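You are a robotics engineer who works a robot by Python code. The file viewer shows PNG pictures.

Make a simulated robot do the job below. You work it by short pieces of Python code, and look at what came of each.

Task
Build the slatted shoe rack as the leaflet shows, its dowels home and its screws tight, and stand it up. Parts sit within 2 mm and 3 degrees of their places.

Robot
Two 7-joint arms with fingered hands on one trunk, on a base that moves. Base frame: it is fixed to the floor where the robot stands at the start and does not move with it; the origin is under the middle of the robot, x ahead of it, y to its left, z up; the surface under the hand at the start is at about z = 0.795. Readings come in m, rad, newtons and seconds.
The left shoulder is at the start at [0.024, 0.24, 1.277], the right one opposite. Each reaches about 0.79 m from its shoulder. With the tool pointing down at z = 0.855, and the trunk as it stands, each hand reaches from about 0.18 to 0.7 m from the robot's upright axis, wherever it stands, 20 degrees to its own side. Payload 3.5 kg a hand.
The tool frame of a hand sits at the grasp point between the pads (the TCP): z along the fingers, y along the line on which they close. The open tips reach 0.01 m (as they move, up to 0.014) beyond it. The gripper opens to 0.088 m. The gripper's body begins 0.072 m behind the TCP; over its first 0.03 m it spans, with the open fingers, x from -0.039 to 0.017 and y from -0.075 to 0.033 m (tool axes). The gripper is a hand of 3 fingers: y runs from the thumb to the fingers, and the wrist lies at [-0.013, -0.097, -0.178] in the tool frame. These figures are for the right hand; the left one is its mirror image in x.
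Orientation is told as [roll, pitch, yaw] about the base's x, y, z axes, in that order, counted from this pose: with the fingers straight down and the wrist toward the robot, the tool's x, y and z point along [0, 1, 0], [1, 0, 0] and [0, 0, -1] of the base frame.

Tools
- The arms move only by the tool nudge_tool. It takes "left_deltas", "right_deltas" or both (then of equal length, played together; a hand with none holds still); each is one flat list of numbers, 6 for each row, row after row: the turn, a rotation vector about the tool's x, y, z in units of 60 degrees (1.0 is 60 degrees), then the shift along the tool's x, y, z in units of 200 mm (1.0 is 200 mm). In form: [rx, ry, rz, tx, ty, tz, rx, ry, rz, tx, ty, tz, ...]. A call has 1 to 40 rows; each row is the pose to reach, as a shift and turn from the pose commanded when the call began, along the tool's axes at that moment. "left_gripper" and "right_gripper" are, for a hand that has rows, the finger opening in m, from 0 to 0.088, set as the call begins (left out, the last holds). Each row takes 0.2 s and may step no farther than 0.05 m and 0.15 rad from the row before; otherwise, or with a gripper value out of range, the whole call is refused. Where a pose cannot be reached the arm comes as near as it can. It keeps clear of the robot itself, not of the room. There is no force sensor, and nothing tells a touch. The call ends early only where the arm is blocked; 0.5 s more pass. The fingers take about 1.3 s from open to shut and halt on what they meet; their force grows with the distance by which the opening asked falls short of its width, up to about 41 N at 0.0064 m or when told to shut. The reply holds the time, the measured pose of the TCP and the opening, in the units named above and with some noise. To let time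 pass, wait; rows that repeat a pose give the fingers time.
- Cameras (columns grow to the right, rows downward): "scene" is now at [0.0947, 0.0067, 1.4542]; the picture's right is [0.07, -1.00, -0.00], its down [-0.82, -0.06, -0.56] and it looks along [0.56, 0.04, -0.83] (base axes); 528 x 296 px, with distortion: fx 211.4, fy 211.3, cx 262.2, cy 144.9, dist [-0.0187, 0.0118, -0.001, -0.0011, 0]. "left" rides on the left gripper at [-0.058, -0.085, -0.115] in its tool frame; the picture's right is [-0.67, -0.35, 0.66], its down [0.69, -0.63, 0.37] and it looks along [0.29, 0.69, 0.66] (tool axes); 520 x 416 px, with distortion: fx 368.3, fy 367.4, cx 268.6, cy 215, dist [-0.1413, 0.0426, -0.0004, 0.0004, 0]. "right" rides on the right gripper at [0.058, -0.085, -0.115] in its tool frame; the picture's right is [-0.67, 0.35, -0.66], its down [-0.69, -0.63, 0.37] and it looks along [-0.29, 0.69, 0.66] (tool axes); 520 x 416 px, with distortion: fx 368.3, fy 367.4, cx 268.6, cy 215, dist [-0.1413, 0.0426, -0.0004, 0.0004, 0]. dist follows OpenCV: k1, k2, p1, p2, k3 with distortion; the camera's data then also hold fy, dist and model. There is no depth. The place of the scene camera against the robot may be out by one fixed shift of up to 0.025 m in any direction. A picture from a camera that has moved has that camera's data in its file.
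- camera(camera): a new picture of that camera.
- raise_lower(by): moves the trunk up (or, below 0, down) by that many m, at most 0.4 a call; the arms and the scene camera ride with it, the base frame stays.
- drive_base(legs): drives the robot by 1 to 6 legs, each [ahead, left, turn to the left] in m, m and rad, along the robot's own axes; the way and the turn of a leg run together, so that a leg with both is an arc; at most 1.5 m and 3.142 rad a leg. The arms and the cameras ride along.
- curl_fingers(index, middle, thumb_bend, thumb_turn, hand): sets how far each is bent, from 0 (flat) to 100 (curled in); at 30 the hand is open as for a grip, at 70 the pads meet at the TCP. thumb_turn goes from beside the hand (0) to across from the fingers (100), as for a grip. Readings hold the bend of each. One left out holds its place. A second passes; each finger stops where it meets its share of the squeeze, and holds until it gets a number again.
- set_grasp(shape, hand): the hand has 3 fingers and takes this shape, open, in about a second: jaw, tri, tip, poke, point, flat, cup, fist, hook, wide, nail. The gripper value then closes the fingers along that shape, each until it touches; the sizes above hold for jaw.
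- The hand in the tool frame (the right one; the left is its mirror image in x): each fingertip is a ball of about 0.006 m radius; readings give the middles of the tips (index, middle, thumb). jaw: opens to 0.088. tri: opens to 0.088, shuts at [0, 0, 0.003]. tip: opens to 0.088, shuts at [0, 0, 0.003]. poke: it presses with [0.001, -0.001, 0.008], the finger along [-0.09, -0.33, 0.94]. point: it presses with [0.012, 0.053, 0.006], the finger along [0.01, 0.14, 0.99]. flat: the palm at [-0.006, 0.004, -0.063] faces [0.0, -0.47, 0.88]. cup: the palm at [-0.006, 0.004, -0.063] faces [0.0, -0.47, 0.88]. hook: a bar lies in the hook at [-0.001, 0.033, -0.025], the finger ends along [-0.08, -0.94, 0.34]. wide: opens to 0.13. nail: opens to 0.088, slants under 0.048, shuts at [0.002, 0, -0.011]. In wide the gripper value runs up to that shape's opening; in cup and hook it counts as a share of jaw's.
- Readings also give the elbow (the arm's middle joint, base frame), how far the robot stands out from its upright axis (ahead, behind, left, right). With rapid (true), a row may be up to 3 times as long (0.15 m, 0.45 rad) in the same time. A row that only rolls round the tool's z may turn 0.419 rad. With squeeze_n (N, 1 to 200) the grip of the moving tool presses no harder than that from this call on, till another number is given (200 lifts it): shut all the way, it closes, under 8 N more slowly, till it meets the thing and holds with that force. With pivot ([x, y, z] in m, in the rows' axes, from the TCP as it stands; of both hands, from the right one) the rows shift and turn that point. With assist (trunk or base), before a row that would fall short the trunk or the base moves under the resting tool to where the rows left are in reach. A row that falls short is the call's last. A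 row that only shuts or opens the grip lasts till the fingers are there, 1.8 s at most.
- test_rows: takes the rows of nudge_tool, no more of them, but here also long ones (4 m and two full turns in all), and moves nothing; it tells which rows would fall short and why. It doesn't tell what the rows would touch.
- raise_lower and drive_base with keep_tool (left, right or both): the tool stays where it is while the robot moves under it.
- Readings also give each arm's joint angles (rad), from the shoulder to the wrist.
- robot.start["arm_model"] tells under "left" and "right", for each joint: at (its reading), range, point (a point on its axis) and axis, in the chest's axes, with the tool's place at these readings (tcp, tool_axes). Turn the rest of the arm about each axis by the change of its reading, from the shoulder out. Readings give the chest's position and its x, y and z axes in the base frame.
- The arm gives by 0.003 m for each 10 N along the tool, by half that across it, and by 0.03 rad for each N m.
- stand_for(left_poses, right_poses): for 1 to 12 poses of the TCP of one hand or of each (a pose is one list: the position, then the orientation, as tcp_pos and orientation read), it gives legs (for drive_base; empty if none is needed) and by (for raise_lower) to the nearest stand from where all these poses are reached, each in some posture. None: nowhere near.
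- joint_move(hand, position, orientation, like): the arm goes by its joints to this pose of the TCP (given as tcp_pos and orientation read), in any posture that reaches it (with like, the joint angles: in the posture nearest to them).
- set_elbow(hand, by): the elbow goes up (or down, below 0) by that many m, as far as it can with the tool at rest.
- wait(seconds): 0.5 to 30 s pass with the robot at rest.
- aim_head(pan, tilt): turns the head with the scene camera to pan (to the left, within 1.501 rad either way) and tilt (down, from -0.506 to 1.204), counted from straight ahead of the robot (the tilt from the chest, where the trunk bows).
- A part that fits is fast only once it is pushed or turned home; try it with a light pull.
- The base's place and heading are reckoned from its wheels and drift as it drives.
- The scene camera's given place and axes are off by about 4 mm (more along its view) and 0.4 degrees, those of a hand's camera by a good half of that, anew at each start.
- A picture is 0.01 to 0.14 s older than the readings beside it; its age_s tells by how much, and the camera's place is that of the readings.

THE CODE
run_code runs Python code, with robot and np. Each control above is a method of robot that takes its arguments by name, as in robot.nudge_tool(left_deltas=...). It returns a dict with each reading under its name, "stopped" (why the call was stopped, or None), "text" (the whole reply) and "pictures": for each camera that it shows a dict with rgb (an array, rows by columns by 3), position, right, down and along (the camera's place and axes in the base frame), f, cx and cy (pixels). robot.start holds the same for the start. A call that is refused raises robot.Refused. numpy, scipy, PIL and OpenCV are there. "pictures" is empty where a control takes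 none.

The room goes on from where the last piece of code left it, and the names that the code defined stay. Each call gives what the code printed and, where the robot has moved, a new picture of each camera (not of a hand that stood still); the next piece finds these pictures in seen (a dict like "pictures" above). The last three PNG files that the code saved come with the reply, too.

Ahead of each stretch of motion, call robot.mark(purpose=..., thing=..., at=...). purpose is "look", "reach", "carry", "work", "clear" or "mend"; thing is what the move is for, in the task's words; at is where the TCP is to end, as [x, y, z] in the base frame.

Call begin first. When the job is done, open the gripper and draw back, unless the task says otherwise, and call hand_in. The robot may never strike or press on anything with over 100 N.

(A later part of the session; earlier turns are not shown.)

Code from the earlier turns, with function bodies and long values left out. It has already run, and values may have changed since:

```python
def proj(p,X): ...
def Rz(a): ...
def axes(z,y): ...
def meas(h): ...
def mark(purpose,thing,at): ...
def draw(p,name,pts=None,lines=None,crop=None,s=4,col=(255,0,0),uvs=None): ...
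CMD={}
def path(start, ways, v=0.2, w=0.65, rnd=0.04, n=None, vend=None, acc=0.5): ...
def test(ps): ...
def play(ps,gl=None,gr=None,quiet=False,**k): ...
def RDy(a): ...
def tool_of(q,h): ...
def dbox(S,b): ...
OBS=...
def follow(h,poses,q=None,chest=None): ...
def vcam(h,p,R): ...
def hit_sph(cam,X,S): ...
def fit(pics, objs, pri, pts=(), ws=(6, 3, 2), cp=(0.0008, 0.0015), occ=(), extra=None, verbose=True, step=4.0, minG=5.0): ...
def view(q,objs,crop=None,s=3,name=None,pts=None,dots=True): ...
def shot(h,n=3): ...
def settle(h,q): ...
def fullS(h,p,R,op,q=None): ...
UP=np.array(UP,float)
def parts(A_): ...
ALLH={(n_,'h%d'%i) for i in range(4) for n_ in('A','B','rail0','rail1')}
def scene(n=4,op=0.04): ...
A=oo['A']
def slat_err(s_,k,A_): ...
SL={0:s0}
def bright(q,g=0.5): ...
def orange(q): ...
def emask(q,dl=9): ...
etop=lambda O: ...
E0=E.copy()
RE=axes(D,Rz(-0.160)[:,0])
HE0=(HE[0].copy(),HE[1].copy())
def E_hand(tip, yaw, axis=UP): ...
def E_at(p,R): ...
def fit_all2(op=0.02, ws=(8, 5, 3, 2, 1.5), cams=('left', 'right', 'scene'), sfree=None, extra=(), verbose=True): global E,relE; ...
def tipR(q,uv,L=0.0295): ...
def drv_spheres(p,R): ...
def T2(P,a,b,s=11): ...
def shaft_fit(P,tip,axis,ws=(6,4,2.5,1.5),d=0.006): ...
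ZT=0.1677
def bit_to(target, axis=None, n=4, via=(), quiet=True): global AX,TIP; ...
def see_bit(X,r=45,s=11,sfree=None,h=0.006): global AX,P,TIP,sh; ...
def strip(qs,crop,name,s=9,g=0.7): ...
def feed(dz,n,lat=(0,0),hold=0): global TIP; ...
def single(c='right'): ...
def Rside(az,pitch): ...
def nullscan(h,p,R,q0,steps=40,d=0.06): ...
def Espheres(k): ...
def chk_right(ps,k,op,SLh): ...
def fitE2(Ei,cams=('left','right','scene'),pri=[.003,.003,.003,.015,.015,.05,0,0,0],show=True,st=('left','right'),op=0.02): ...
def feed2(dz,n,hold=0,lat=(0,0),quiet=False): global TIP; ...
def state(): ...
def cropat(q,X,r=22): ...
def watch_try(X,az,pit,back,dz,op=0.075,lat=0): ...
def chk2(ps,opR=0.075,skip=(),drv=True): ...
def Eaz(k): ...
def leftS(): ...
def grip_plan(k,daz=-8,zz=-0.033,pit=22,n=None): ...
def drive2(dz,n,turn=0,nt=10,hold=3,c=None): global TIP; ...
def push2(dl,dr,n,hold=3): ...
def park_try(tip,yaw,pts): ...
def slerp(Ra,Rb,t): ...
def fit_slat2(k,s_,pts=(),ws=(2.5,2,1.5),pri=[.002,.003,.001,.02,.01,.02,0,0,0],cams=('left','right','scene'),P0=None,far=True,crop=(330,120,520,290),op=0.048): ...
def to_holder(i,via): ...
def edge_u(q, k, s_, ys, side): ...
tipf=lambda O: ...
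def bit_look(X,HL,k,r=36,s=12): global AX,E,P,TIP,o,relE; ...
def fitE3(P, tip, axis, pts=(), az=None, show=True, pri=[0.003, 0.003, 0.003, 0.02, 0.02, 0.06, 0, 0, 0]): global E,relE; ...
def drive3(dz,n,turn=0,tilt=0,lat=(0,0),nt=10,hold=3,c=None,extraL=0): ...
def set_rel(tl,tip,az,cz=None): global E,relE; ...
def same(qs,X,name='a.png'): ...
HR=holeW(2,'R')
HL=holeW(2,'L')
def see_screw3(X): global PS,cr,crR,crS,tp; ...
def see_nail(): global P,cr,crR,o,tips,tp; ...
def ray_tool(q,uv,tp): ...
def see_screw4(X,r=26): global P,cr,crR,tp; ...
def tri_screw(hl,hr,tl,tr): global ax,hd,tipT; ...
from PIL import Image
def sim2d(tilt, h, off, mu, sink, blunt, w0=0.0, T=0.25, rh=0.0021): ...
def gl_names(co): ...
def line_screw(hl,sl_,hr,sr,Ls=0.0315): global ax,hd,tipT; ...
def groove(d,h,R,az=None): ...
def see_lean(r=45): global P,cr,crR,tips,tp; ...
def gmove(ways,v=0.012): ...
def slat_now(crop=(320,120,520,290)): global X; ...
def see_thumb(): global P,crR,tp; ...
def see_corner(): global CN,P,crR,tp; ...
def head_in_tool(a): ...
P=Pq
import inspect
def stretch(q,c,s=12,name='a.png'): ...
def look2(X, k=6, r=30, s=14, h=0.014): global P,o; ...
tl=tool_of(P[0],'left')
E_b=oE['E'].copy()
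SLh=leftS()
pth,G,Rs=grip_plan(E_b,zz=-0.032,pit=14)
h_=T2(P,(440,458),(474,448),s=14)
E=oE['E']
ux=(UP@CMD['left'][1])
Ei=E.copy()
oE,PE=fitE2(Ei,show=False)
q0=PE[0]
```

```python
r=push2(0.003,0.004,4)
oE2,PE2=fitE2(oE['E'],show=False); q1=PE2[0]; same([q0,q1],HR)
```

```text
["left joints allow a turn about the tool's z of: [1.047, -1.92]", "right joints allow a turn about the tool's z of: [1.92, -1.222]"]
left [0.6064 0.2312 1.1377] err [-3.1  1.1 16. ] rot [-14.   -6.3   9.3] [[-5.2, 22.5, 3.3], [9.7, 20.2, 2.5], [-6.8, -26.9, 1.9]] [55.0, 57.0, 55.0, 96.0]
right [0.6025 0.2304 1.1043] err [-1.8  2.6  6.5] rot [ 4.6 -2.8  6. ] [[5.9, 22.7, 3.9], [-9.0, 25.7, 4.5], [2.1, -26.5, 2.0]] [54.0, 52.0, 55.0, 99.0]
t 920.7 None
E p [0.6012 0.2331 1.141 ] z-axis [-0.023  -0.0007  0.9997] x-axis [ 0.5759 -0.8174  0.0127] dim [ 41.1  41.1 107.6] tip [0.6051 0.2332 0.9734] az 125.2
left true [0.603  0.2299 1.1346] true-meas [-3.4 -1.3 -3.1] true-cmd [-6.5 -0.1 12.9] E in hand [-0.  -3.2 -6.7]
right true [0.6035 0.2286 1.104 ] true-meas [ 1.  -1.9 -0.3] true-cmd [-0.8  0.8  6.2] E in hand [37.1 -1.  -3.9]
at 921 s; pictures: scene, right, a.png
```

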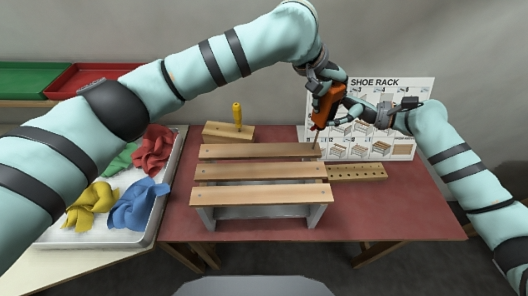

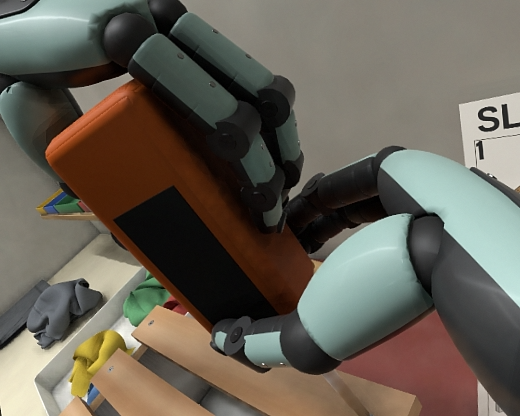

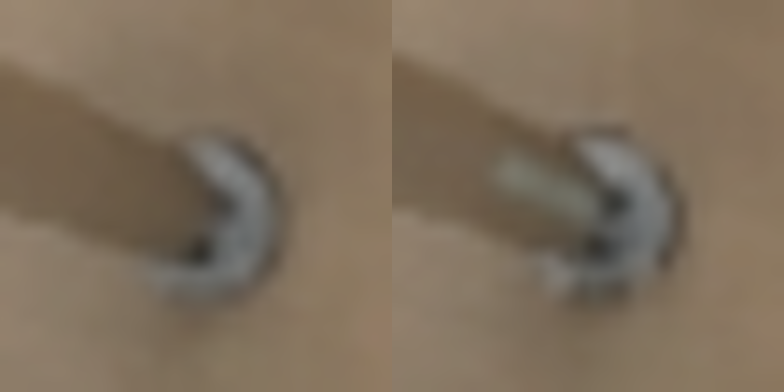

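```python
q2=shot('left',8)
for a in('position','right','down','along'): q2[a]=q1[a]
ims=[]
for q in(q0,q1,q2):
    k_=dict(q); k_['rgb']=(np.clip((q['rgb'].astype(float)-20)/130,0,1)*255).astype(np.uint8)
    ims.append(np.array(draw(k_,None,crop=cropat(q,HR,12),s=24)))
Image.fromarray(np.concatenate(ims,1)).save('a.png')
qr=shot('right',8); draw(bright(qr,0.7),'b.png',crop=(300,350,440,416),s=8)
```

```text
at 921 s; pictures: a.png, b.png
```

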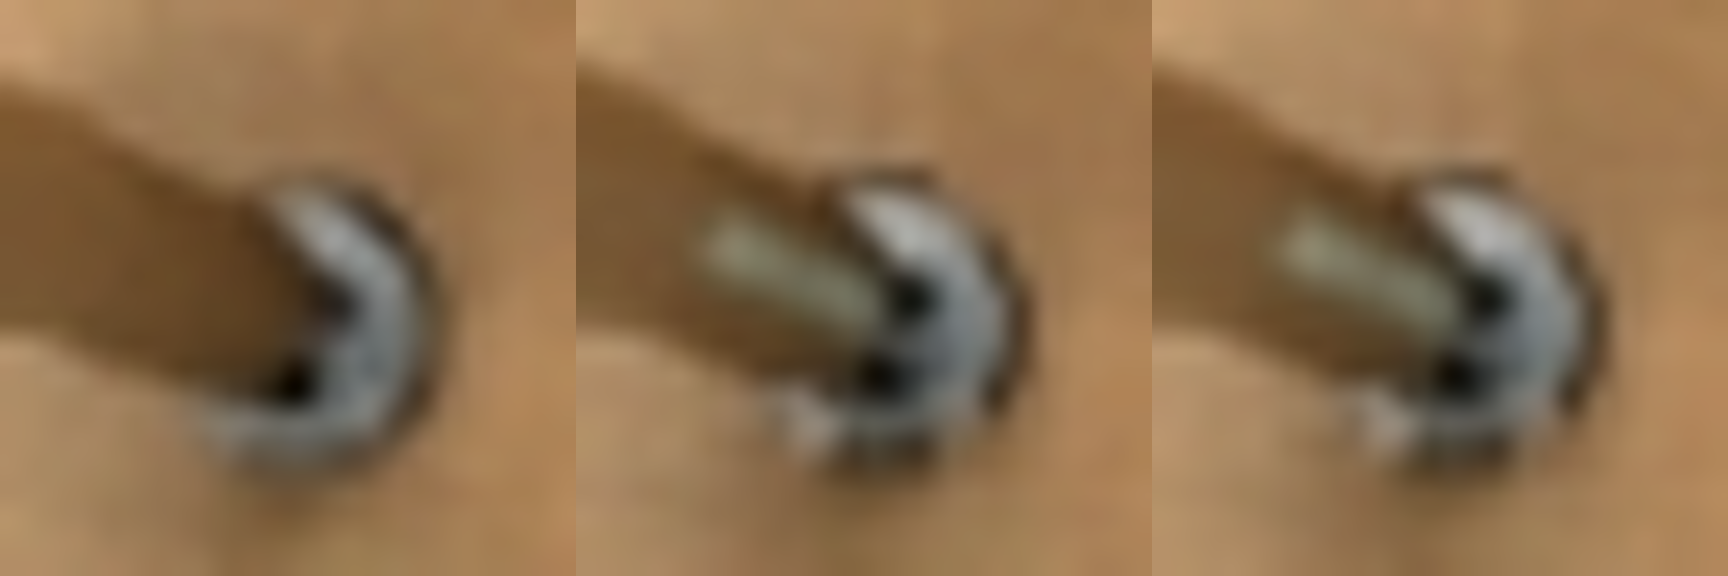

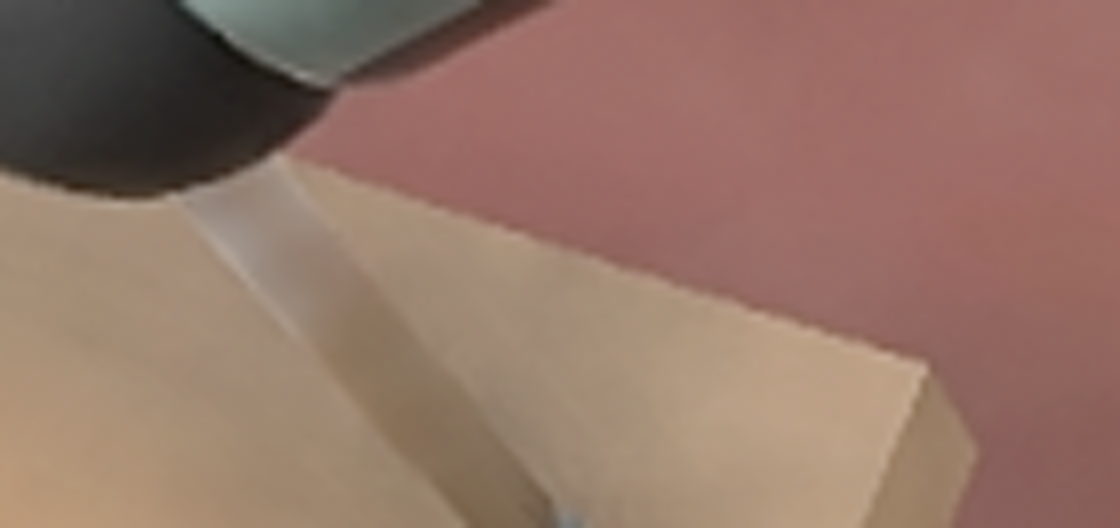

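```python
mark('clear','back right screw',CMD['left'][0]+[0,0,0.053])
ps={'left':path(CMD['left'],[(CMD['left'][0]+[0,0,0.013],CMD['left'][1])],n=4),'right':path(CMD['right'],[(CMD['right'][0]+[0,0,0.006],CMD['right'][1])],n=4)}
r=play(ps,quiet=True); state()
Ei=oE['E'].copy(); Ei.R=axes(UP,Ei.R[:,0]); Ei.p=np.r_[HR[:2],0.9742+ZT]
oE,PE=fitE2(Ei,show=True)
print(E0,Eaz(E0),HE0,RE); print(OBS['block'],OBS['Y'],OBS['shelf'],OBS['wall']); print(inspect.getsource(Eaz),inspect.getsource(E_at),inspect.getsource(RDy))
```

```text
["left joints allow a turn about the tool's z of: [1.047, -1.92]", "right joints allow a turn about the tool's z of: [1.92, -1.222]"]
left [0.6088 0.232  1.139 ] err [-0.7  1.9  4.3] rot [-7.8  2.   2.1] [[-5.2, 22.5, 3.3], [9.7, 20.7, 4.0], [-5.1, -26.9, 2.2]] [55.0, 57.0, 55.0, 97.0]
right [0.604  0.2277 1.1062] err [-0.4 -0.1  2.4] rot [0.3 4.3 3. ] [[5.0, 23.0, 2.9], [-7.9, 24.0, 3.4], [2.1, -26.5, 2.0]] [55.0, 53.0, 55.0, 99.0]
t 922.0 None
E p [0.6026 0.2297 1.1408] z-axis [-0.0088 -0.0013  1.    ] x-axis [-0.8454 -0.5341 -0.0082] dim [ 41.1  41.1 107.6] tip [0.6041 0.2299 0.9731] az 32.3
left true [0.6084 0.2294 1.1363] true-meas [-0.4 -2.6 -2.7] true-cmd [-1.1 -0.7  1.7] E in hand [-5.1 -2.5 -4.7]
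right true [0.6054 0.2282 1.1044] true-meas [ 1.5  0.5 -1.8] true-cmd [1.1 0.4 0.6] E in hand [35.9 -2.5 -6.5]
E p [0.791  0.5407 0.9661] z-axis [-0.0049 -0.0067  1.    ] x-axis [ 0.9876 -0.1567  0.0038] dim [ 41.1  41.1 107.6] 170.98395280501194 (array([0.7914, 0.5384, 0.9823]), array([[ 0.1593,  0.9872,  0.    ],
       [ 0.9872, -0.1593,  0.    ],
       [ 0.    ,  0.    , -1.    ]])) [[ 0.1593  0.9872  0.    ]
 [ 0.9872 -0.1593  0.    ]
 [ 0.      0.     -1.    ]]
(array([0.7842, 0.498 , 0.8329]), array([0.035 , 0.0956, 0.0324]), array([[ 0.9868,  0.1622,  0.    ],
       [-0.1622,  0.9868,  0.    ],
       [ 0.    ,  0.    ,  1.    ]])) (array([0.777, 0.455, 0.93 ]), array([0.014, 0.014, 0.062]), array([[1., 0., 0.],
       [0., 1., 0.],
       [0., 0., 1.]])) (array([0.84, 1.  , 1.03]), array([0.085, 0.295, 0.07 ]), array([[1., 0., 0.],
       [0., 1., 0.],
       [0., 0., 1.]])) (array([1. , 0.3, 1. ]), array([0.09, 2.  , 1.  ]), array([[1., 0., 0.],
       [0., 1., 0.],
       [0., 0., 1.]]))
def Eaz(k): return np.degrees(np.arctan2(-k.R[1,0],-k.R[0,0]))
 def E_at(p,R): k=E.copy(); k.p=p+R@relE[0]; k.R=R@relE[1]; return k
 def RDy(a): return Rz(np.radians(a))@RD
at 922 s; pictures: scene, a.png, b.png
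```

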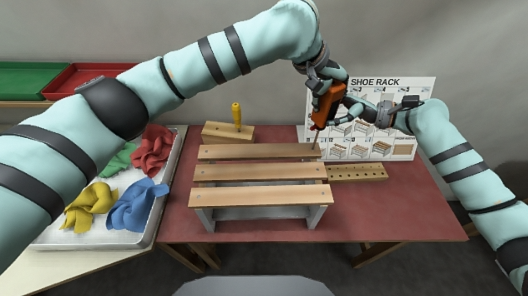

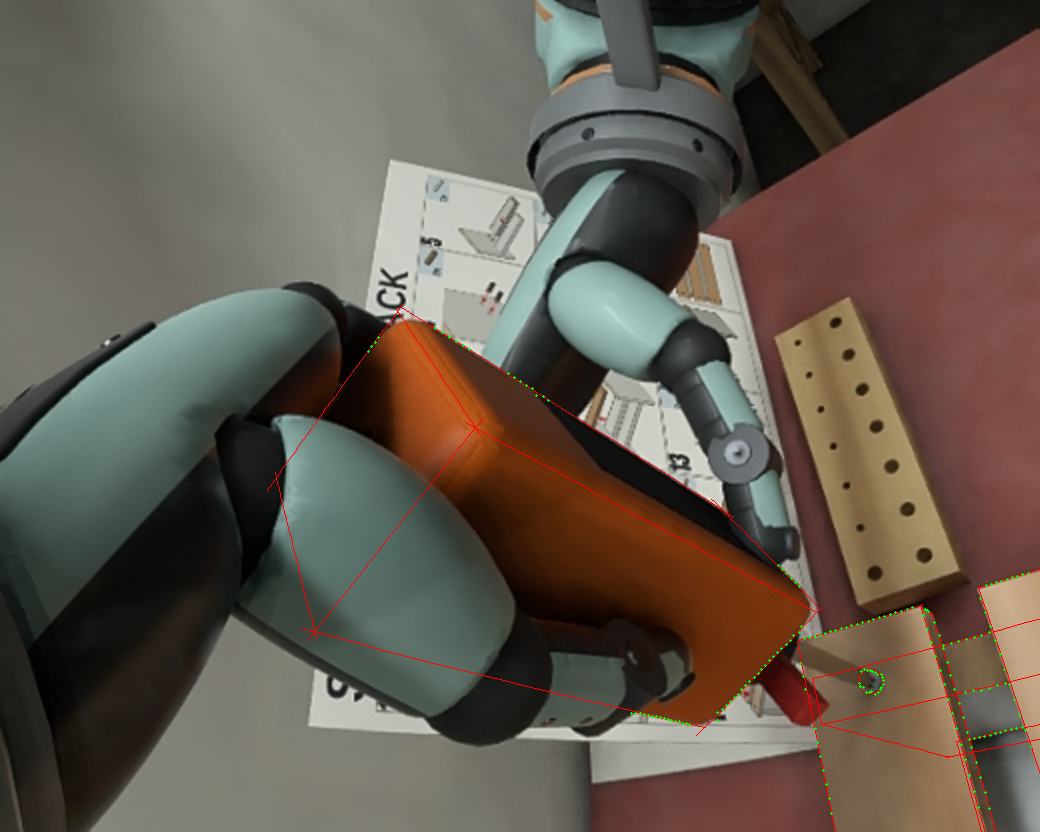

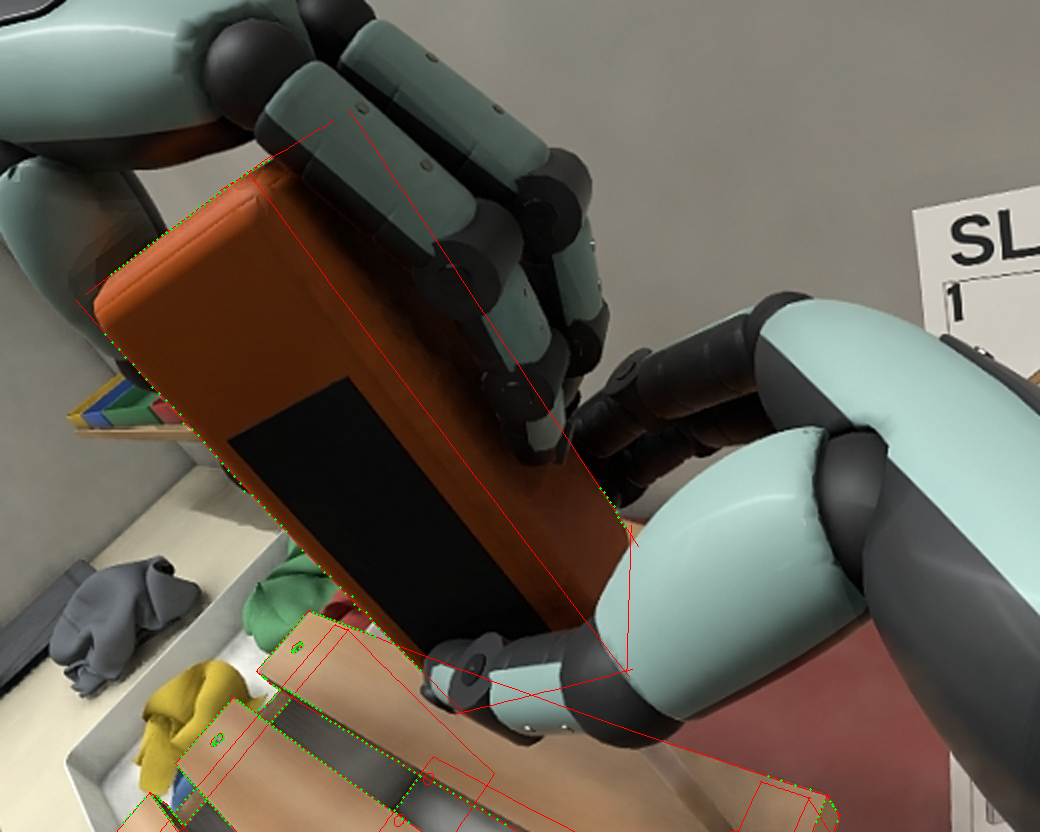

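```python
E=oE['E'].copy(); E.R=E.R@Rz(np.pi/2); print(Eaz(E))
relE=(np.array([-0.0053,-0.0028,-0.0045]),CMD['left'][1].T@E.R)
BH=np.array([0.790,0.541,0.865])
pH,RH=E_hand(BH+[0,0,0.016],-17.3); print(pH,Eaz(E_at(pH,RH)))
pr,Rr=CMD['right']; pl,Rl=CMD['left']
Rw=Rside(112,22); pw=np.array([0.635,0.125,1.075])
c=vcam('right',pw,Rw); S=fullS('right',pw,Rw,0.075); S1=S[np.linalg.norm(S[:,:3]-c['position'],axis=1)>0.035].copy(); S1[:,3]*=1.15
pts=np.array([BH,BH+[0,0,0.03],BH+[0,0,0.1],HR,HL]); print(proj(c,pts).round(0).tolist(),hit_sph(c['position'],pts,S1))
back=pr-0.07*Rr[:,2]-[0,0,0.012]
pR=[(pr,Rr)]*2+path((pr,Rr),[(back,Rr),(pw,Rw)],v=0.14,rnd=0.03)
pL=[(pl+[0,0,0.0008*min(i+1,2)],Rl) for i in range(4)]
pL+=path(pL[-1],[(pl+[0,0,0.05],Rl),(np.array([0.70,0.50,pl[2]+0.052]),RH),(np.r_[pH[:2]-[0.012,0],pH[2]+0.085],RH),(pH,RH)],v=0.18,rnd=0.03)
n=max(len(pL),len(pR)); print(len(pL),len(pR))
ps={'left':pL+[pL[-1]]*(n-len(pL)),'right':pR+[pR[-1]]*(n-len(pR))}
chk2(ps)
```

```text
122.28144777389794
[0.7944 0.5452 1.0444] 170.93496283926822
[[210.0, 233.0], [202.0, 219.0], [182.0, 186.0], [192.0, 359.0], [76.0, 263.0]] [False False False  True False]
22 9
[(7, 8, 93, 'trunk', -3, 's2'), (8, 8, 93, 'trunk', -2, 's2'), (10, 9, 93, 'trunk', -2, 's2'), (16, 11, 94, 'trunk', -2, 's2'), (28, 28, 95, 'trunk', 4, 's2'), (58, 39, 95, 'trunk', 23, 's2'), (99, 63, 95, 'trunk', 27, 'trunk'), (130, 98, 94, 'trunk', 32, 'trunk'), (157, 131, 94, 'trunk', 37, 'trunk'), (183, 162, 94, 'trunk', 42, 'trunk'), (212, 195, 94, 'trunk', 46, 'trunk'), (243, 226, 94, 'trunk', 50, 'trunk'), (275, 259, 94, 'trunk', 53, 'trunk'), (309, 292, 94, 'trunk', 57, 'trunk'), (339, 322, 94, 'trunk', 59, 'trunk'), (357, 341, 94, 'trunk', 58, 'Y'), (370, 358, 94, 'trunk', 53, 'Y'), (370, 373, 94, 'trunk', 55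, 'trunk'), (363, 380, 94, 'trunk', 54, 'trunk'), (353, 381, 94, 'trunk', 45, 'block'), (348, 382, 94, 'trunk', 25, 'block'), (347, 382, 94, 'trunk', 19, 'block')]
left 0.0001 [ 1.18  0.62 -0.9   1.07  1.29 -1.16  0.67] [0.04 0.08 0.02 0.13 0.05 0.08 0.13]
right 0.0001 [ 0.58  0.83 -0.22  1.18  2.55 -1.55  0.41] [0.05 0.02 0.02 0.12 0.07 0.11 0.05]
every row is in reach
at 922 s; pictures: scene
```

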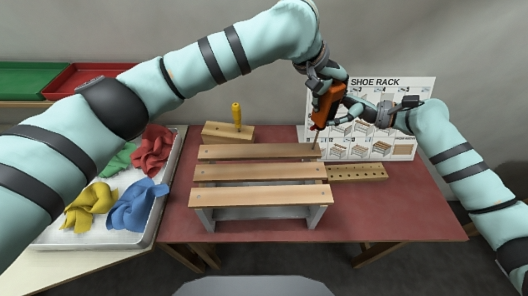

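```python
pF=pH-[0,0,pH[2]-(0.9661-0.0045)]; print(pF)
Q,Er=follow('left',pL+path((pH,RH),[(pF,RH)],n=4))
for op in(0.04,0.07):
    S=fullS('left',pF,RH,op,Q[-1]); print(sorted((int(dbox(S,b).min()*1e3),n_) for n_,b in OBS.items())[:6])
mark('carry','electric driver back to its block',pH)
r=play(ps,gr=0.075); state()
```

```text
[0.7944 0.5452 0.9616]
[(48, 'trunk'), (54, 'Y'), (65, 'wall'), (83, 'shelf'), (85, 'block'), (94, 's2')]
[(48, 'trunk'), (55, 'wall'), (56, 'Y'), (83, 'shelf'), (84, 'block'), (94, 's2')]
left n 22 at [0.7934 0.5453 1.0452] err mm [-1.   0.1  0.8] rot [-0.013 -0.006  0.001] grip 0.0322 q [ 1.16  0.63 -0.88  1.11  1.28 -1.17  0.69]
right n 22 at [0.6367 0.1258 1.0752] err mm [1.7 0.8 0.2] rot [ 0.     0.011 -0.006] grip 0.0765 q [ 0.56  0.83 -0.22  1.19  2.55 -1.55  0.42]
["left joints allow a turn about the tool's z of: [0.698, -1.396]", "right joints allow a turn about the tool's z of: [1.92, -0.873]"]
left [0.7934 0.5453 1.0452] err [-1.   0.1  0.8] rot [-12.8  -6.2   1.4] [[-5.3, 22.0, 3.8], [10.2, 19.7, 2.6], [-6.1, -26.5, 3.1]] [55.0, 57.0, 55.0, 97.0]
right [0.6367 0.1258 1.0752] err [1.7 0.8 0.2] rot [ 0.2 10.8 -6.3] [[5.2, 43.4, 3.6], [-8.4, 44.6, 2.6], [-1.0, -43.8, 2.9]] [36.0, 36.0, 35.0, 98.0]
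t 928.6 None
at 929 s; pictures: scene, right, left
```

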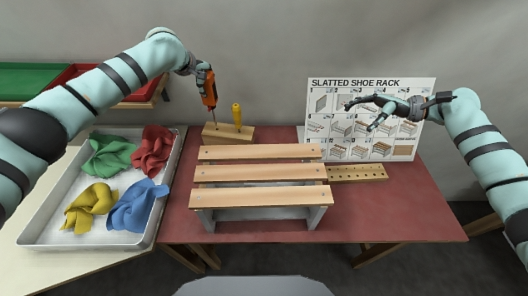

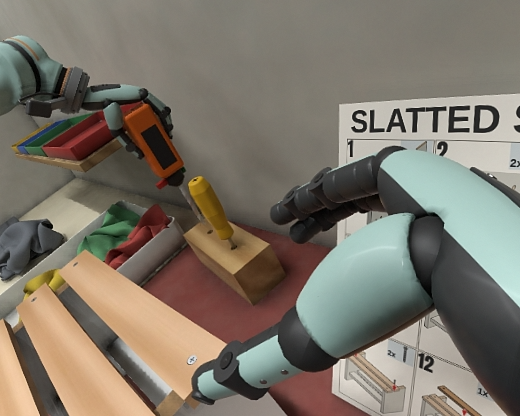

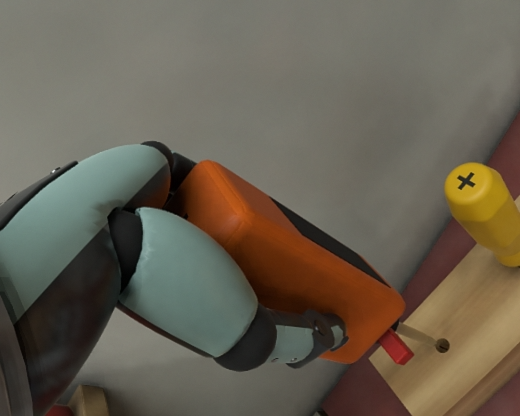

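```python
P=[shot('left',6),shot('right',6)]
cr=[405,310,465,370]; crR=[178,190,238,250]
draw(bright(P[0],0.7),'a.png',crop=cr,s=14,pts=[BH]); draw(bright(P[1],0.7),'b.png',crop=crR,s=14,pts=[BH])
sc=scene(5,0.04); draw(bright(sc,0.8),'c.png',crop=(185,55,265,150),s=9,pts=[BH])
```

```text
at 929 s; pictures: a.png, b.png, c.png
```

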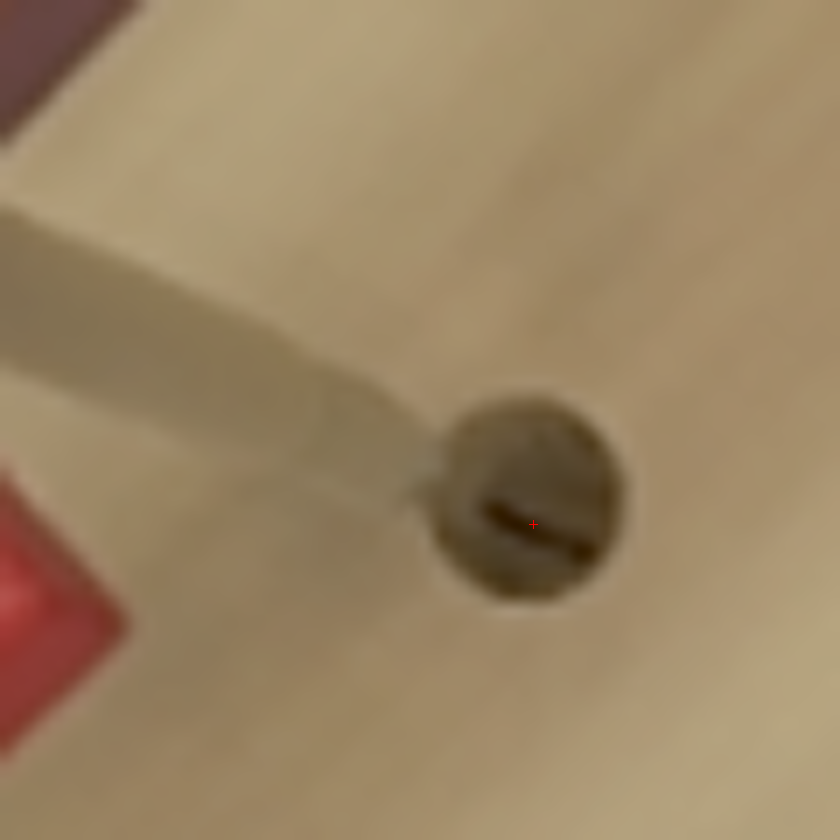

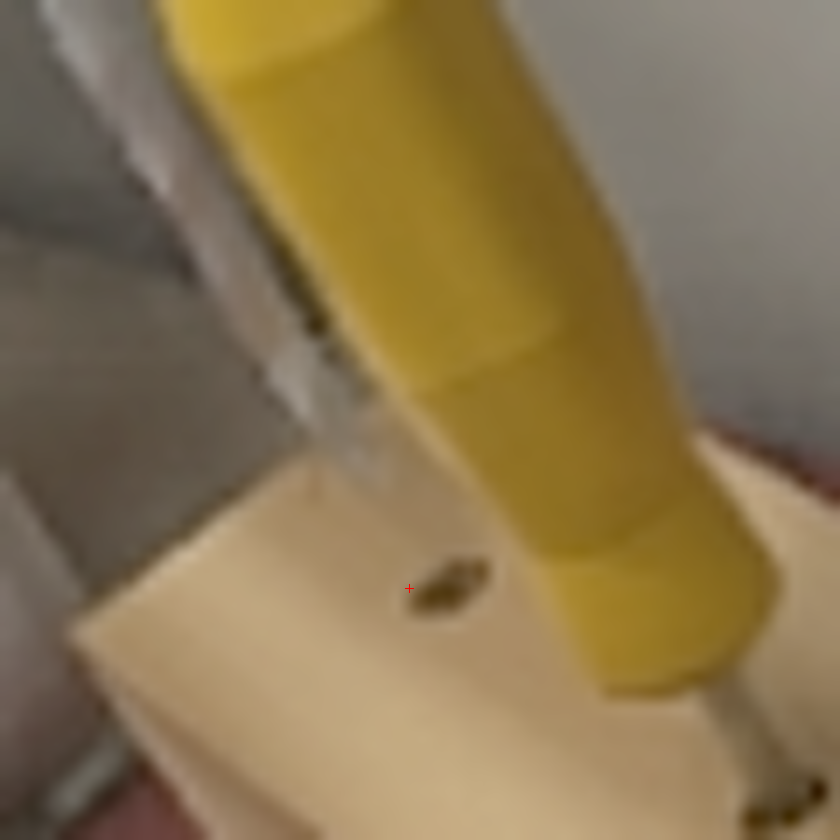

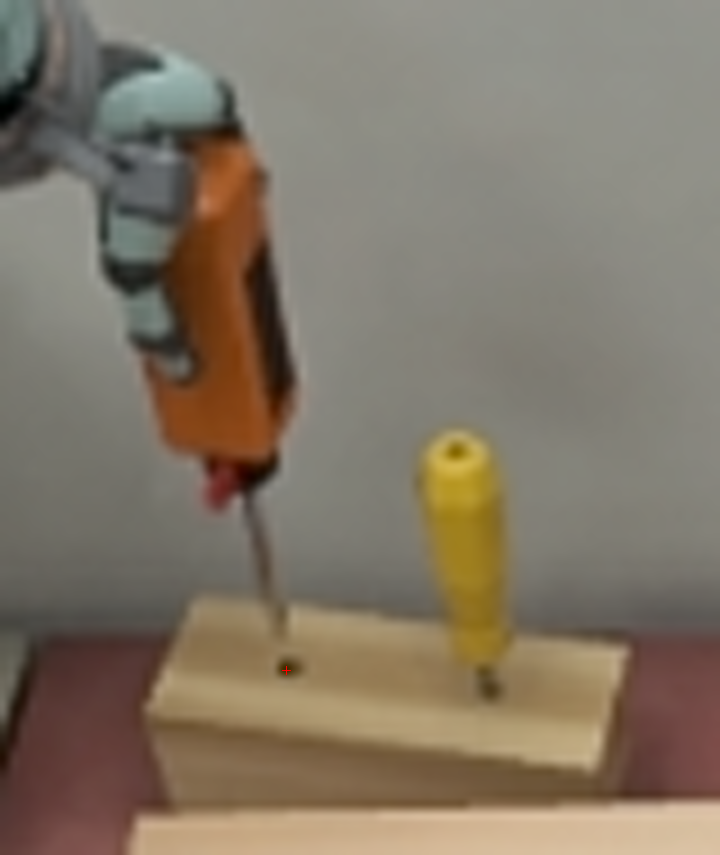

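```python
t_=T2(P,(425,470),(378,478),s=14); h_=T2(P,(526,498),(448,588),s=14); print(t_,h_,(t_[0]-h_[0])*1e3)
J=np.concatenate([(proj(q,BH+np.eye(3)*0.001)-proj(q,[BH])).T for q in P]); d=np.r_[425-526,470-498,378-448,478-588]/14
print(np.linalg.lstsq(J,d,rcond=None)[:2])
st=robot.start['pictures']['scene']; Image.fromarray(st['rgb']).resize((1584,888),Image.BICUBIC).save('a.png')
tl=meas('left'); print('grip centre - hole',(tl[0]+tl[1]@[-0.0053,-0.0028,0]-h_[0])*1e3)
```

```text
(array([0.7926, 0.5406, 0.8795]), [0.0015, 0.0015]) (array([0.7932, 0.5403, 0.8616]), [0.0009, 0.0009]) [-0.6032  0.3511 17.8657]
(array([-0.8457,  0.4401, 17.8714]), array([0.3395]))
grip centre - hole [ -4.0756   0.7763 183.4246]
at 929 s; pictures: a.png
```

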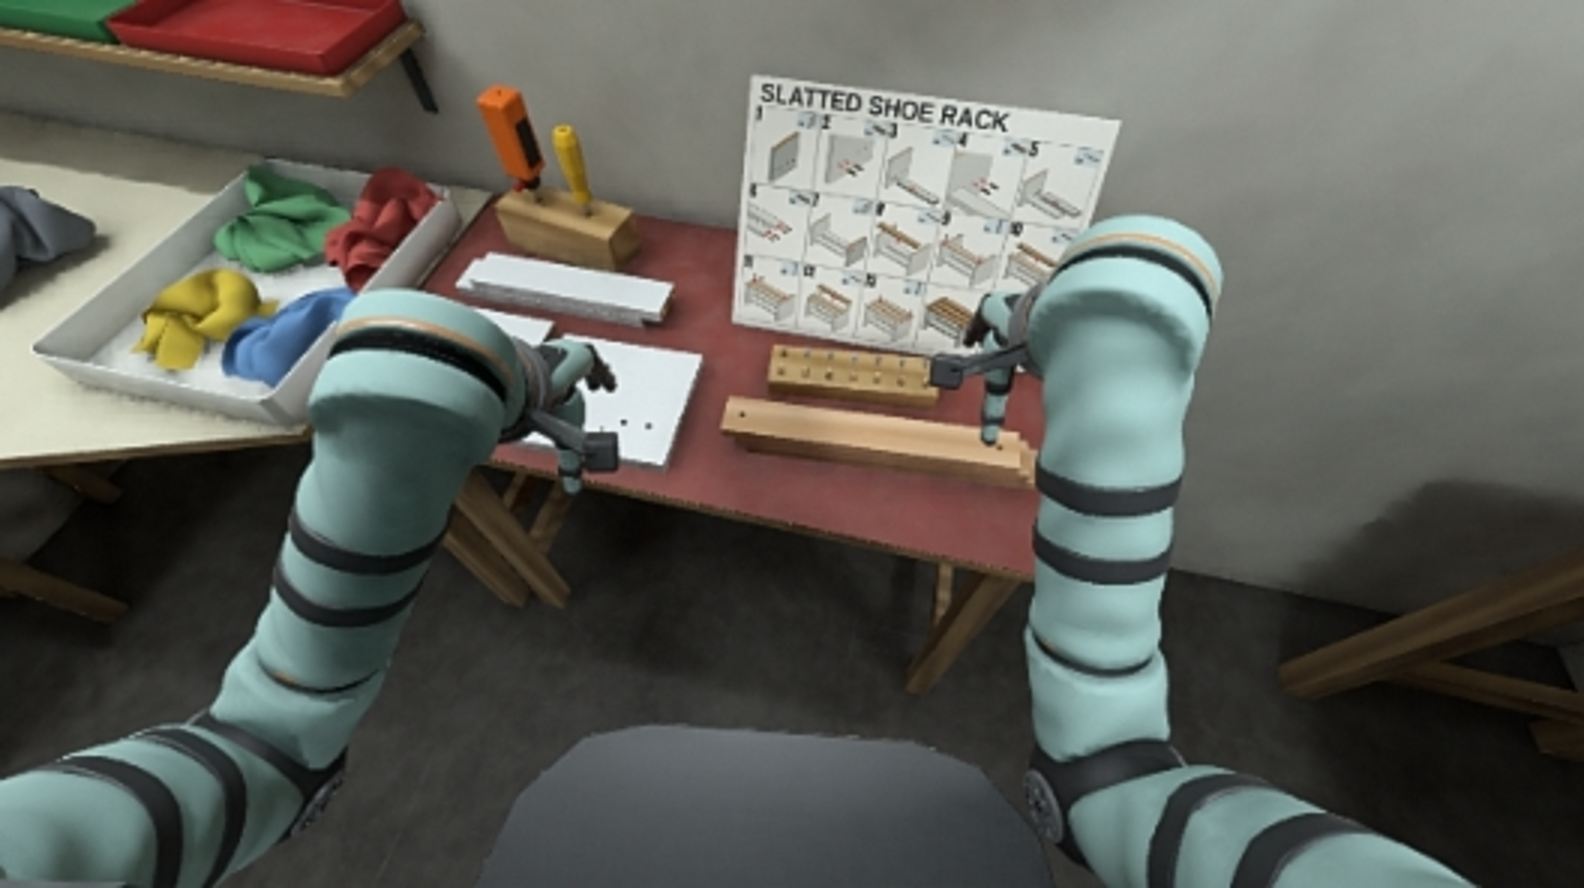

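```python
TIP=h_[0]+np.array([-0.7,0.4,17.9])*1e-3; AX=np.array([-0.016,0.002,1.0]); AX/=np.linalg.norm(AX)
mark('carry','electric driver back into its block',CMD['left'][0]-[0,0,0.083])
r=bit_to(h_[0]+[0,0,-0.065],axis=UP,n=10,via=[h_[0]+[-0.0002,0.0001,0.002]],quiet=False)
Ei=E0.copy()
P=[shot('left',4),shot('right',4)]; sc=scene(5,0.04)
for q in P: q['cp']=(0.003,0.005)
for q in P+[sc]: q['not']=ALLH
oE,PE=fit([P[1],sc],[Ei]+list(parts(A).values())+list(SL.values()),{'E':[.004,.004,.004,.02,.02,.05,0,0,0]},ws=(6,4,2.5,1.5),minG=3,step=2,verbose=False)
print(oE['E'],Eaz(oE['E']),'vs home',(oE['E'].p-E0.p)*1e3)
view(PE[0],oE,crop=(120,110,300,310),s=5,name='a.png'); state()
```

```text
left n 10 at [0.7976 0.544  0.9638] err mm [-0.1 -0.5  2.4] rot [-0.01  -0.006  0.001] grip 0.0322 q [ 1.09  0.51 -0.9   0.91  1.19 -0.98  0.55]
["left joints allow a turn about the tool's z of: [0.524, -1.222]"]
E p [0.7909 0.5383 0.9687] z-axis [0.0205 0.0219 0.9996] x-axis [ 0.9952 -0.0966 -0.0183] dim [ 41.1  41.1 107.6] 174.45485650274836 vs home [-0.179  -2.4161  2.6026]
left [0.7976 0.544  0.9638] err [-0.1 -0.5  2.4] rot [-9.7 -6.   0.6] [[-5.3, 22.0, 3.8], [10.2, 19.7, 2.6], [-7.5, -27.6, 3.3]] [55.0, 57.0, 55.0, 96.0]
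right [0.6364 0.1258 1.0753] err [1.4 0.8 0.3] rot [-1.3  9.2 -6.3] [[5.2, 43.4, 3.6], [-8.4, 44.6, 2.6], [-1.0, -43.8, 2.9]] [36.0, 36.0, 35.0, 98.0]
t 930.9 None
at 931 s; pictures: scene, left, a.png
```

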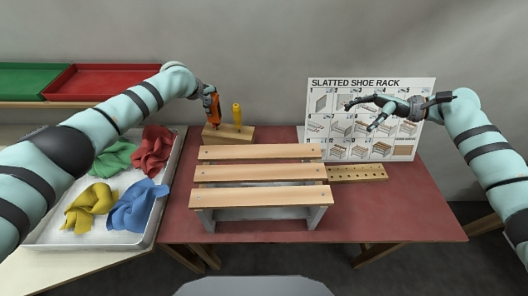

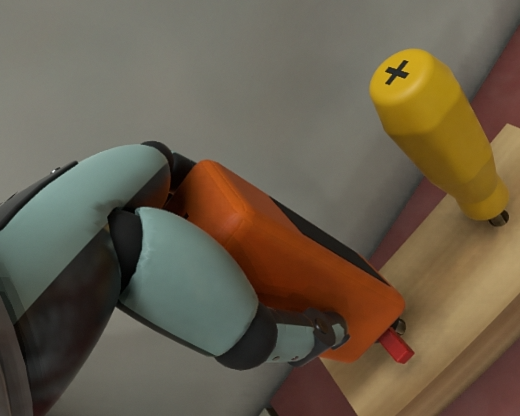

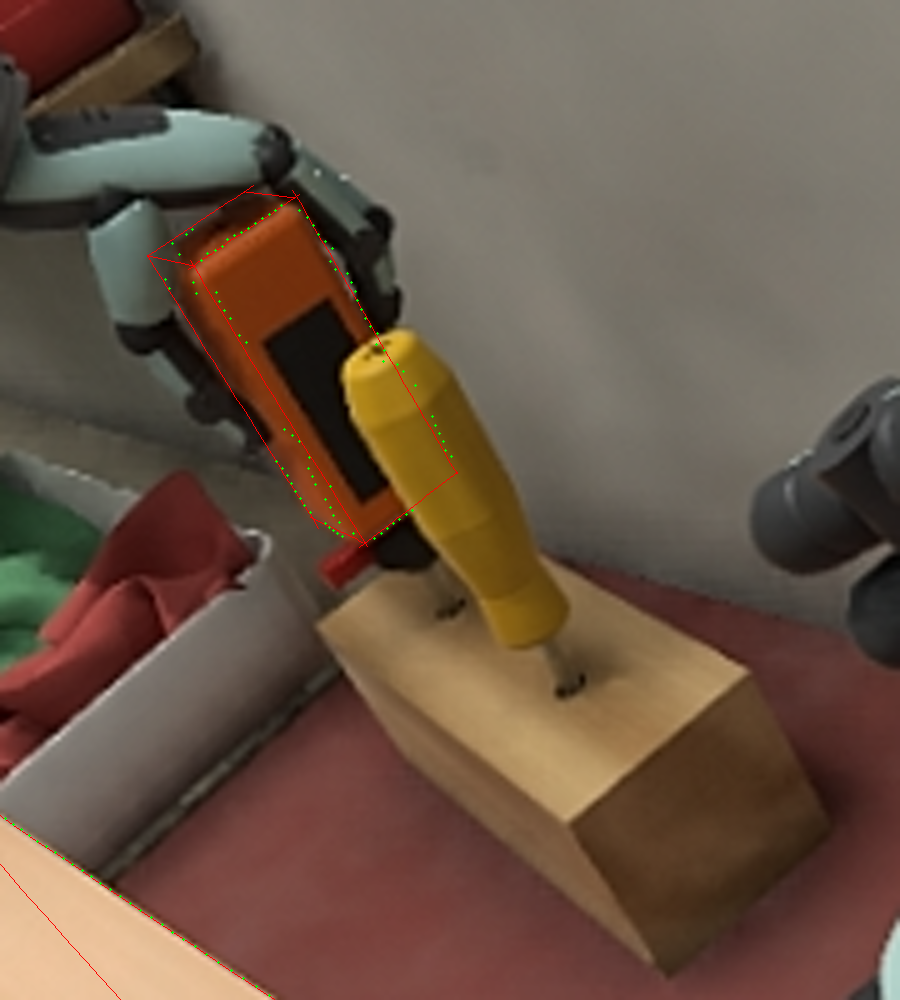

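```python
pl,Rl=CMD['left']; pr,Rr=CMD['right']
scr=np.array([SL[k].W([0,s*0.149,0.006]) for k in range(3) for s in(1,-1)]); print(scr.round(4))
feet=np.array([[0.44,0.53,0.795],[0.62,0.53,0.795],[0.45,0.22,0.795],[0.63,0.22,0.795]])
def see(h,p,R,op=0.075):
    c=vcam(h,p,R); S=fullS(h,p,R,op); S1=S[np.linalg.norm(S[:,:3]-c['position'],axis=1)>0.035].copy(); S1[:,3]*=1.1
    pts=np.r_[scr,feet]; print(h,c['position'].round(3),proj(c,pts).round(0).astype(int).tolist(),hit_sph(c['position'],pts,S1).astype(int))
for p,yaw in(([0.56,0.66,1.12],-60),([0.58,0.66,1.12],-75),([0.60,0.66,1.10],-85),([0.50,0.66,1.12],-50),([0.42,0.62,1.10],-30)): see('left',np.array(p),RDy(yaw))
for p,az,pit in(([0.56,0.06,1.08],105,30),([0.52,0.06,1.08],95,35),([0.50,0.06,1.08],85,35),([0.48,0.08,1.08],75,40)): see('right',np.array(p),Rside(az,pit))
```

```text
[[0.4596 0.5234 0.9784]
 [0.468  0.2255 0.9779]
 [0.5275 0.5253 0.9785]
 [0.5359 0.2275 0.978 ]
 [0.595  0.5276 0.9783]
 [0.6036 0.2297 0.9782]]
left [0.468 0.704 1.234] [[517, 121], [426, -67], [428, 156], [374, -32], [355, 185], [329, 0], [567, 215], [407, 254], [483, 31], [375, 85]] [0 0 0 0 0 0 0 0 0 0]
left [0.503 0.727 1.234] [[481, 105], [354, -25], [407, 154], [314, 11], [342, 197], [277, 44], [539, 194], [400, 267], [418, 54], [330, 119]] [0 0 0 0 0 0 0 0 0 0]
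left [0.535 0.739 1.214] [[453, 77], [308, -10], [388, 136], [273, 27], [328, 191], [241, 63], [520, 172], [393, 267], [378, 63], [301, 136]] [0 0 0 0 0 0 0 0 0 0]
left [0.402 0.688 1.234] [[469, 149], [441, -70], [386, 168], [386, -39], [321, 184], [339, -12], [531, 235], [380, 247], [497, 32], [383, 73]] [0 0 0 0 0 0 0 0 0 0]
left [0.318 0.612 1.214] [[402, 185], [499, -97], [332, 176], [430, -70], [280, 169], [376, -50], [482, 266], [351, 228], [548, 33], [418, 47]] [0 0 0 0 0 0 0 0 0 0]
right [ 0.493 -0.028  1.189] [[-39, 279], [59, 390], [6, 245], [123, 324], [47, 215], [177, 269], [33, 366], [119, 287], [155, 490], [256, 357]] [0 0 0 0 0 0 0 0 0 1]
right [ 0.438 -0.005  1.194] [[-97, 282], [59, 372], [-44, 243], [117, 302], [0, 210], [163, 248], [-12, 374], [76, 285], [148, 474], [231, 336]] [0 0 0 0 0 0 0 0 0 1]
right [0.408 0.01  1.194] [[-158, 329], [58, 385], [-91, 278], [106, 310], [-44, 238], [144, 252], [-45, 419], [43, 311], [152, 486], [215, 338]] [0 0 0 0 0 0 0 0 0 0]
right [0.384 0.057 1.199] [[-320, 382], [61, 388], [-181, 298], [99, 305], [-113, 247], [127, 245], [-112, 462], [-7, 322], [149, 486], [191, 331]] [0 0 0 0 0 0 0 0 0 0]
at 931 s; pictures: none, as the robot has not moved
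```

```python
pLf=np.array([0.56,0.66,1.13]); RLf=RDy(-60); pRf=np.array([0.56,0.05,1.09]); RRf=Rside(105,30)
pL=[(pl,Rl)]*4+path((pl,Rl),[(pl+[0,0,0.125],Rl),(pLf,RLf)],v=0.16,rnd=0.035)
pR=[(pr,Rr)]*4+path((pr,Rr),[(pRf,RRf)],n=len(pL)-4)
ps={'left':pL,'right':pR}
Eh=oE['E']; out=[]
for h in ps:
    Q,Er=follow(h,ps[h]); out=[]
    for i,(p,R) in enumerate(ps[h]):
        S=fullS(h,p,R,0.078,Q[i]); m=min((dbox(S,b).min(),n_) for n_,b in OBS.items()); out.append((int(dbox(S,(Eh.p+[0.001,0.003,0],Eh.dim/2,Eh.R)).min()*1e3),int(m[0]*1e3),m[1]))
    print(h,out,Er.max())
t=test(ps); print(t.split('\n')[0]); assert 'every row is in reach' in t and 'short' not in t
```

```text
left [(-6, 49, 'wall'), (-6, 49, 'wall'), (-6, 49, 'wall'), (-6, 49, 'wall'), (-4, 49, 'wall'), (6, 49, 'wall'), (8, 49, 'wall'), (21, 49, 'wall'), (46, 54, 'wall'), (58, 59, 'trunk'), (63, 65, 'trunk'), (69, 70, 'trunk'), (84, 74, 'trunk'), (105, 79, 'trunk'), (131, 83, 'trunk'), (160, 86, 'trunk'), (187, 89, 'trunk'), (205, 91, 'trunk'), (212, 91, 'trunk')] 0.00017499474777666674
right [(386, 92, 'trunk'), (386, 92, 'trunk'), (386, 92, 'trunk'), (386, 92, 'trunk'), (387, 92, 'trunk'), (389, 92, 'trunk'), (394, 93, 'trunk'), (400, 94, 'trunk'), (407, 95, 'trunk'), (417, 96, 'trunk'), (428, 98, 'trunk'), (441, 100, 'trunk'), (452, 101, 'trunk'), (462, 102, 'trunk'), (470, 103, 'trunk'), (477, 103, 'trunk'), (481, 104, 'trunk'), (484, 104, 'trunk'), (485, 104, 'trunk')] 0.00017282401075959628
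every row is in reach
at 931 s; pictures: scene
```

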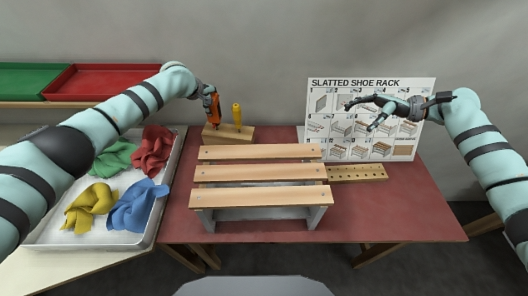

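```python
mark('clear','electric driver',pLf)
r=play(ps,gl=0.078); state()
```

```text
left n 19 at [0.5584 0.6623 1.1276] err mm [-1.6  2.3 -2.4] rot [-0.011 -0.004  0.002] grip 0.0773 q [ 0.69  1.39 -0.49  1.96  2.16 -1.32 -0.03]
right n 19 at [0.5614 0.0519 1.0904] err mm [1.4 1.9 0.4] rot [-0.     0.012  0.003] grip 0.0765 q [ 0.22  1.07 -0.01  1.52  2.54 -1.44  0.43]
["left joints allow a turn about the tool's z of: [1.047, -1.92]", "right joints allow a turn about the tool's z of: [2.094, -0.698]"]
left [0.5584 0.6623 1.1276] err [-1.6  2.3 -2.4] rot [-11.4  -4.3   1.9] [[-4.9, 45.1, 3.0], [9.5, 44.7, 3.0], [-0.6, -44.7, 2.7]] [35.0, 35.0, 36.0, 98.0]
right [0.5614 0.0519 1.0904] err [1.4 1.9 0.4] rot [-0.4 12.3  2.9] [[5.2, 43.4, 3.6], [-8.4, 44.6, 2.6], [-1.0, -43.8, 2.9]] [36.0, 36.0, 35.0, 98.0]
t 936.9 None
at 937 s; pictures: scene, right, left
```

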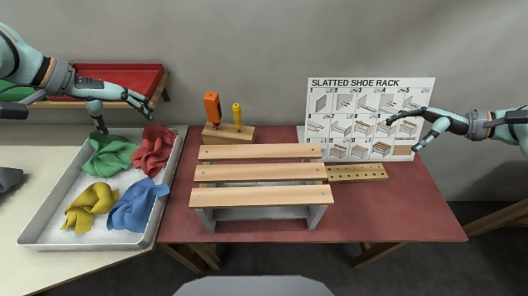

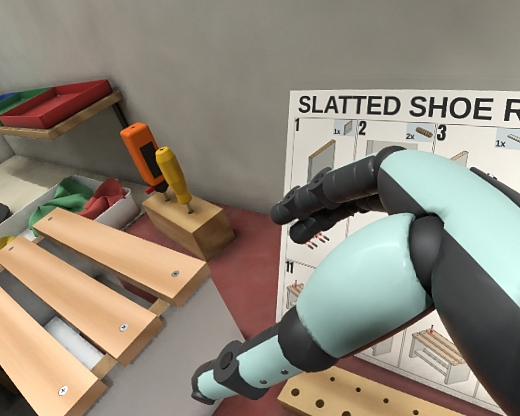

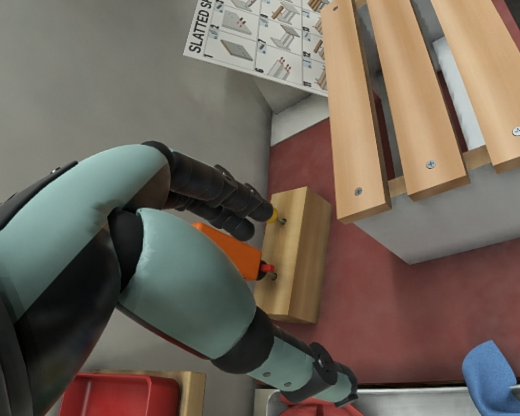

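```python
qs=[]
for c in('left','right','scene'):
    q=scene(8,0.078) if c=='scene' else shot(c,8)
    if c!='scene': q['cp']=(0.003,0.005)
    q['not']=ALLH; qs.append(q)
objs=list(parts(A).values())+[SL[k].copy() for k in range(3)]+[E0.copy()]
o3,P3=fit(qs,objs,{'E':[.004,.004,.002,.04,.04,.1,0,0,0]},ws=(6,4,2.5,1.5),minG=3,step=2,verbose=False)
for q,p_ in zip(qs,P3):
    for a in('position','right','down','along'): q[a]=p_[a]
free={SL[k].name:[.002,.003,.001,.003,.01,.02,0,0,0] for k in range(3)}; free['E']=[.004,.004,.002,.04,.04,.1,0,0,0]
o4,P4=fit(qs,list(o3.values()),free,ws=(2.5,2,1.5),minG=3,step=2,verbose=False)
for k in range(3): slat_err(o4[SL[k].name],k,A)
print(o4['E'],Eaz(o4['E']),(o4['E'].p-E0.p)*1e3)
view(P4[0],o4,crop=(280,0,520,290),s=4,name='a.png'); view(P4[1],o4,crop=(0,110,260,416),s=4,name='b.png')
rowsI=[]
for q,idx in((P4[0],(0,2,4)),(P4[1],(1,3,5))):
    ims=[]
    for i in idx:
        uv=proj(q,[scr[i]])[0]; x0=int(np.clip(uv[0]-12,0,520-24)); y0=int(np.clip(uv[1]-12,0,416-24))
        ims.append(np.array(draw(q,None,crop=(x0,y0,x0+24,y0+24),s=16,pts=[scr[i]])))
    rowsI.append(np.concatenate(ims,1))
Image.fromarray(np.concatenate(rowsI,0)).save('c.png')
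```

```text
left hole [ 0.33  0.31 -0.18] right hole [ 0.52  0.31 -0.52] rot [ 1.3 -6.3  0.6]
left hole [ 0.7   0.35 -0.41] right hole [ 0.59  0.35 -0.54] rot [  1.  -21.   -0.4]
left hole [ 0.02  0.32 -0.02] right hole [-0.22  0.32 -0.17] rot [  1.1 -21.9  -0.8]
E p [0.7917 0.5387 0.9677] z-axis [ 0.0053 -0.0245  0.9997] x-axis [ 0.9869 -0.161  -0.0092] dim [ 41.1  41.1 107.6] 170.73328429969067 [ 0.6293 -2.0665  1.6154]
at 937 s; pictures: a.png, b.png, c.png
```

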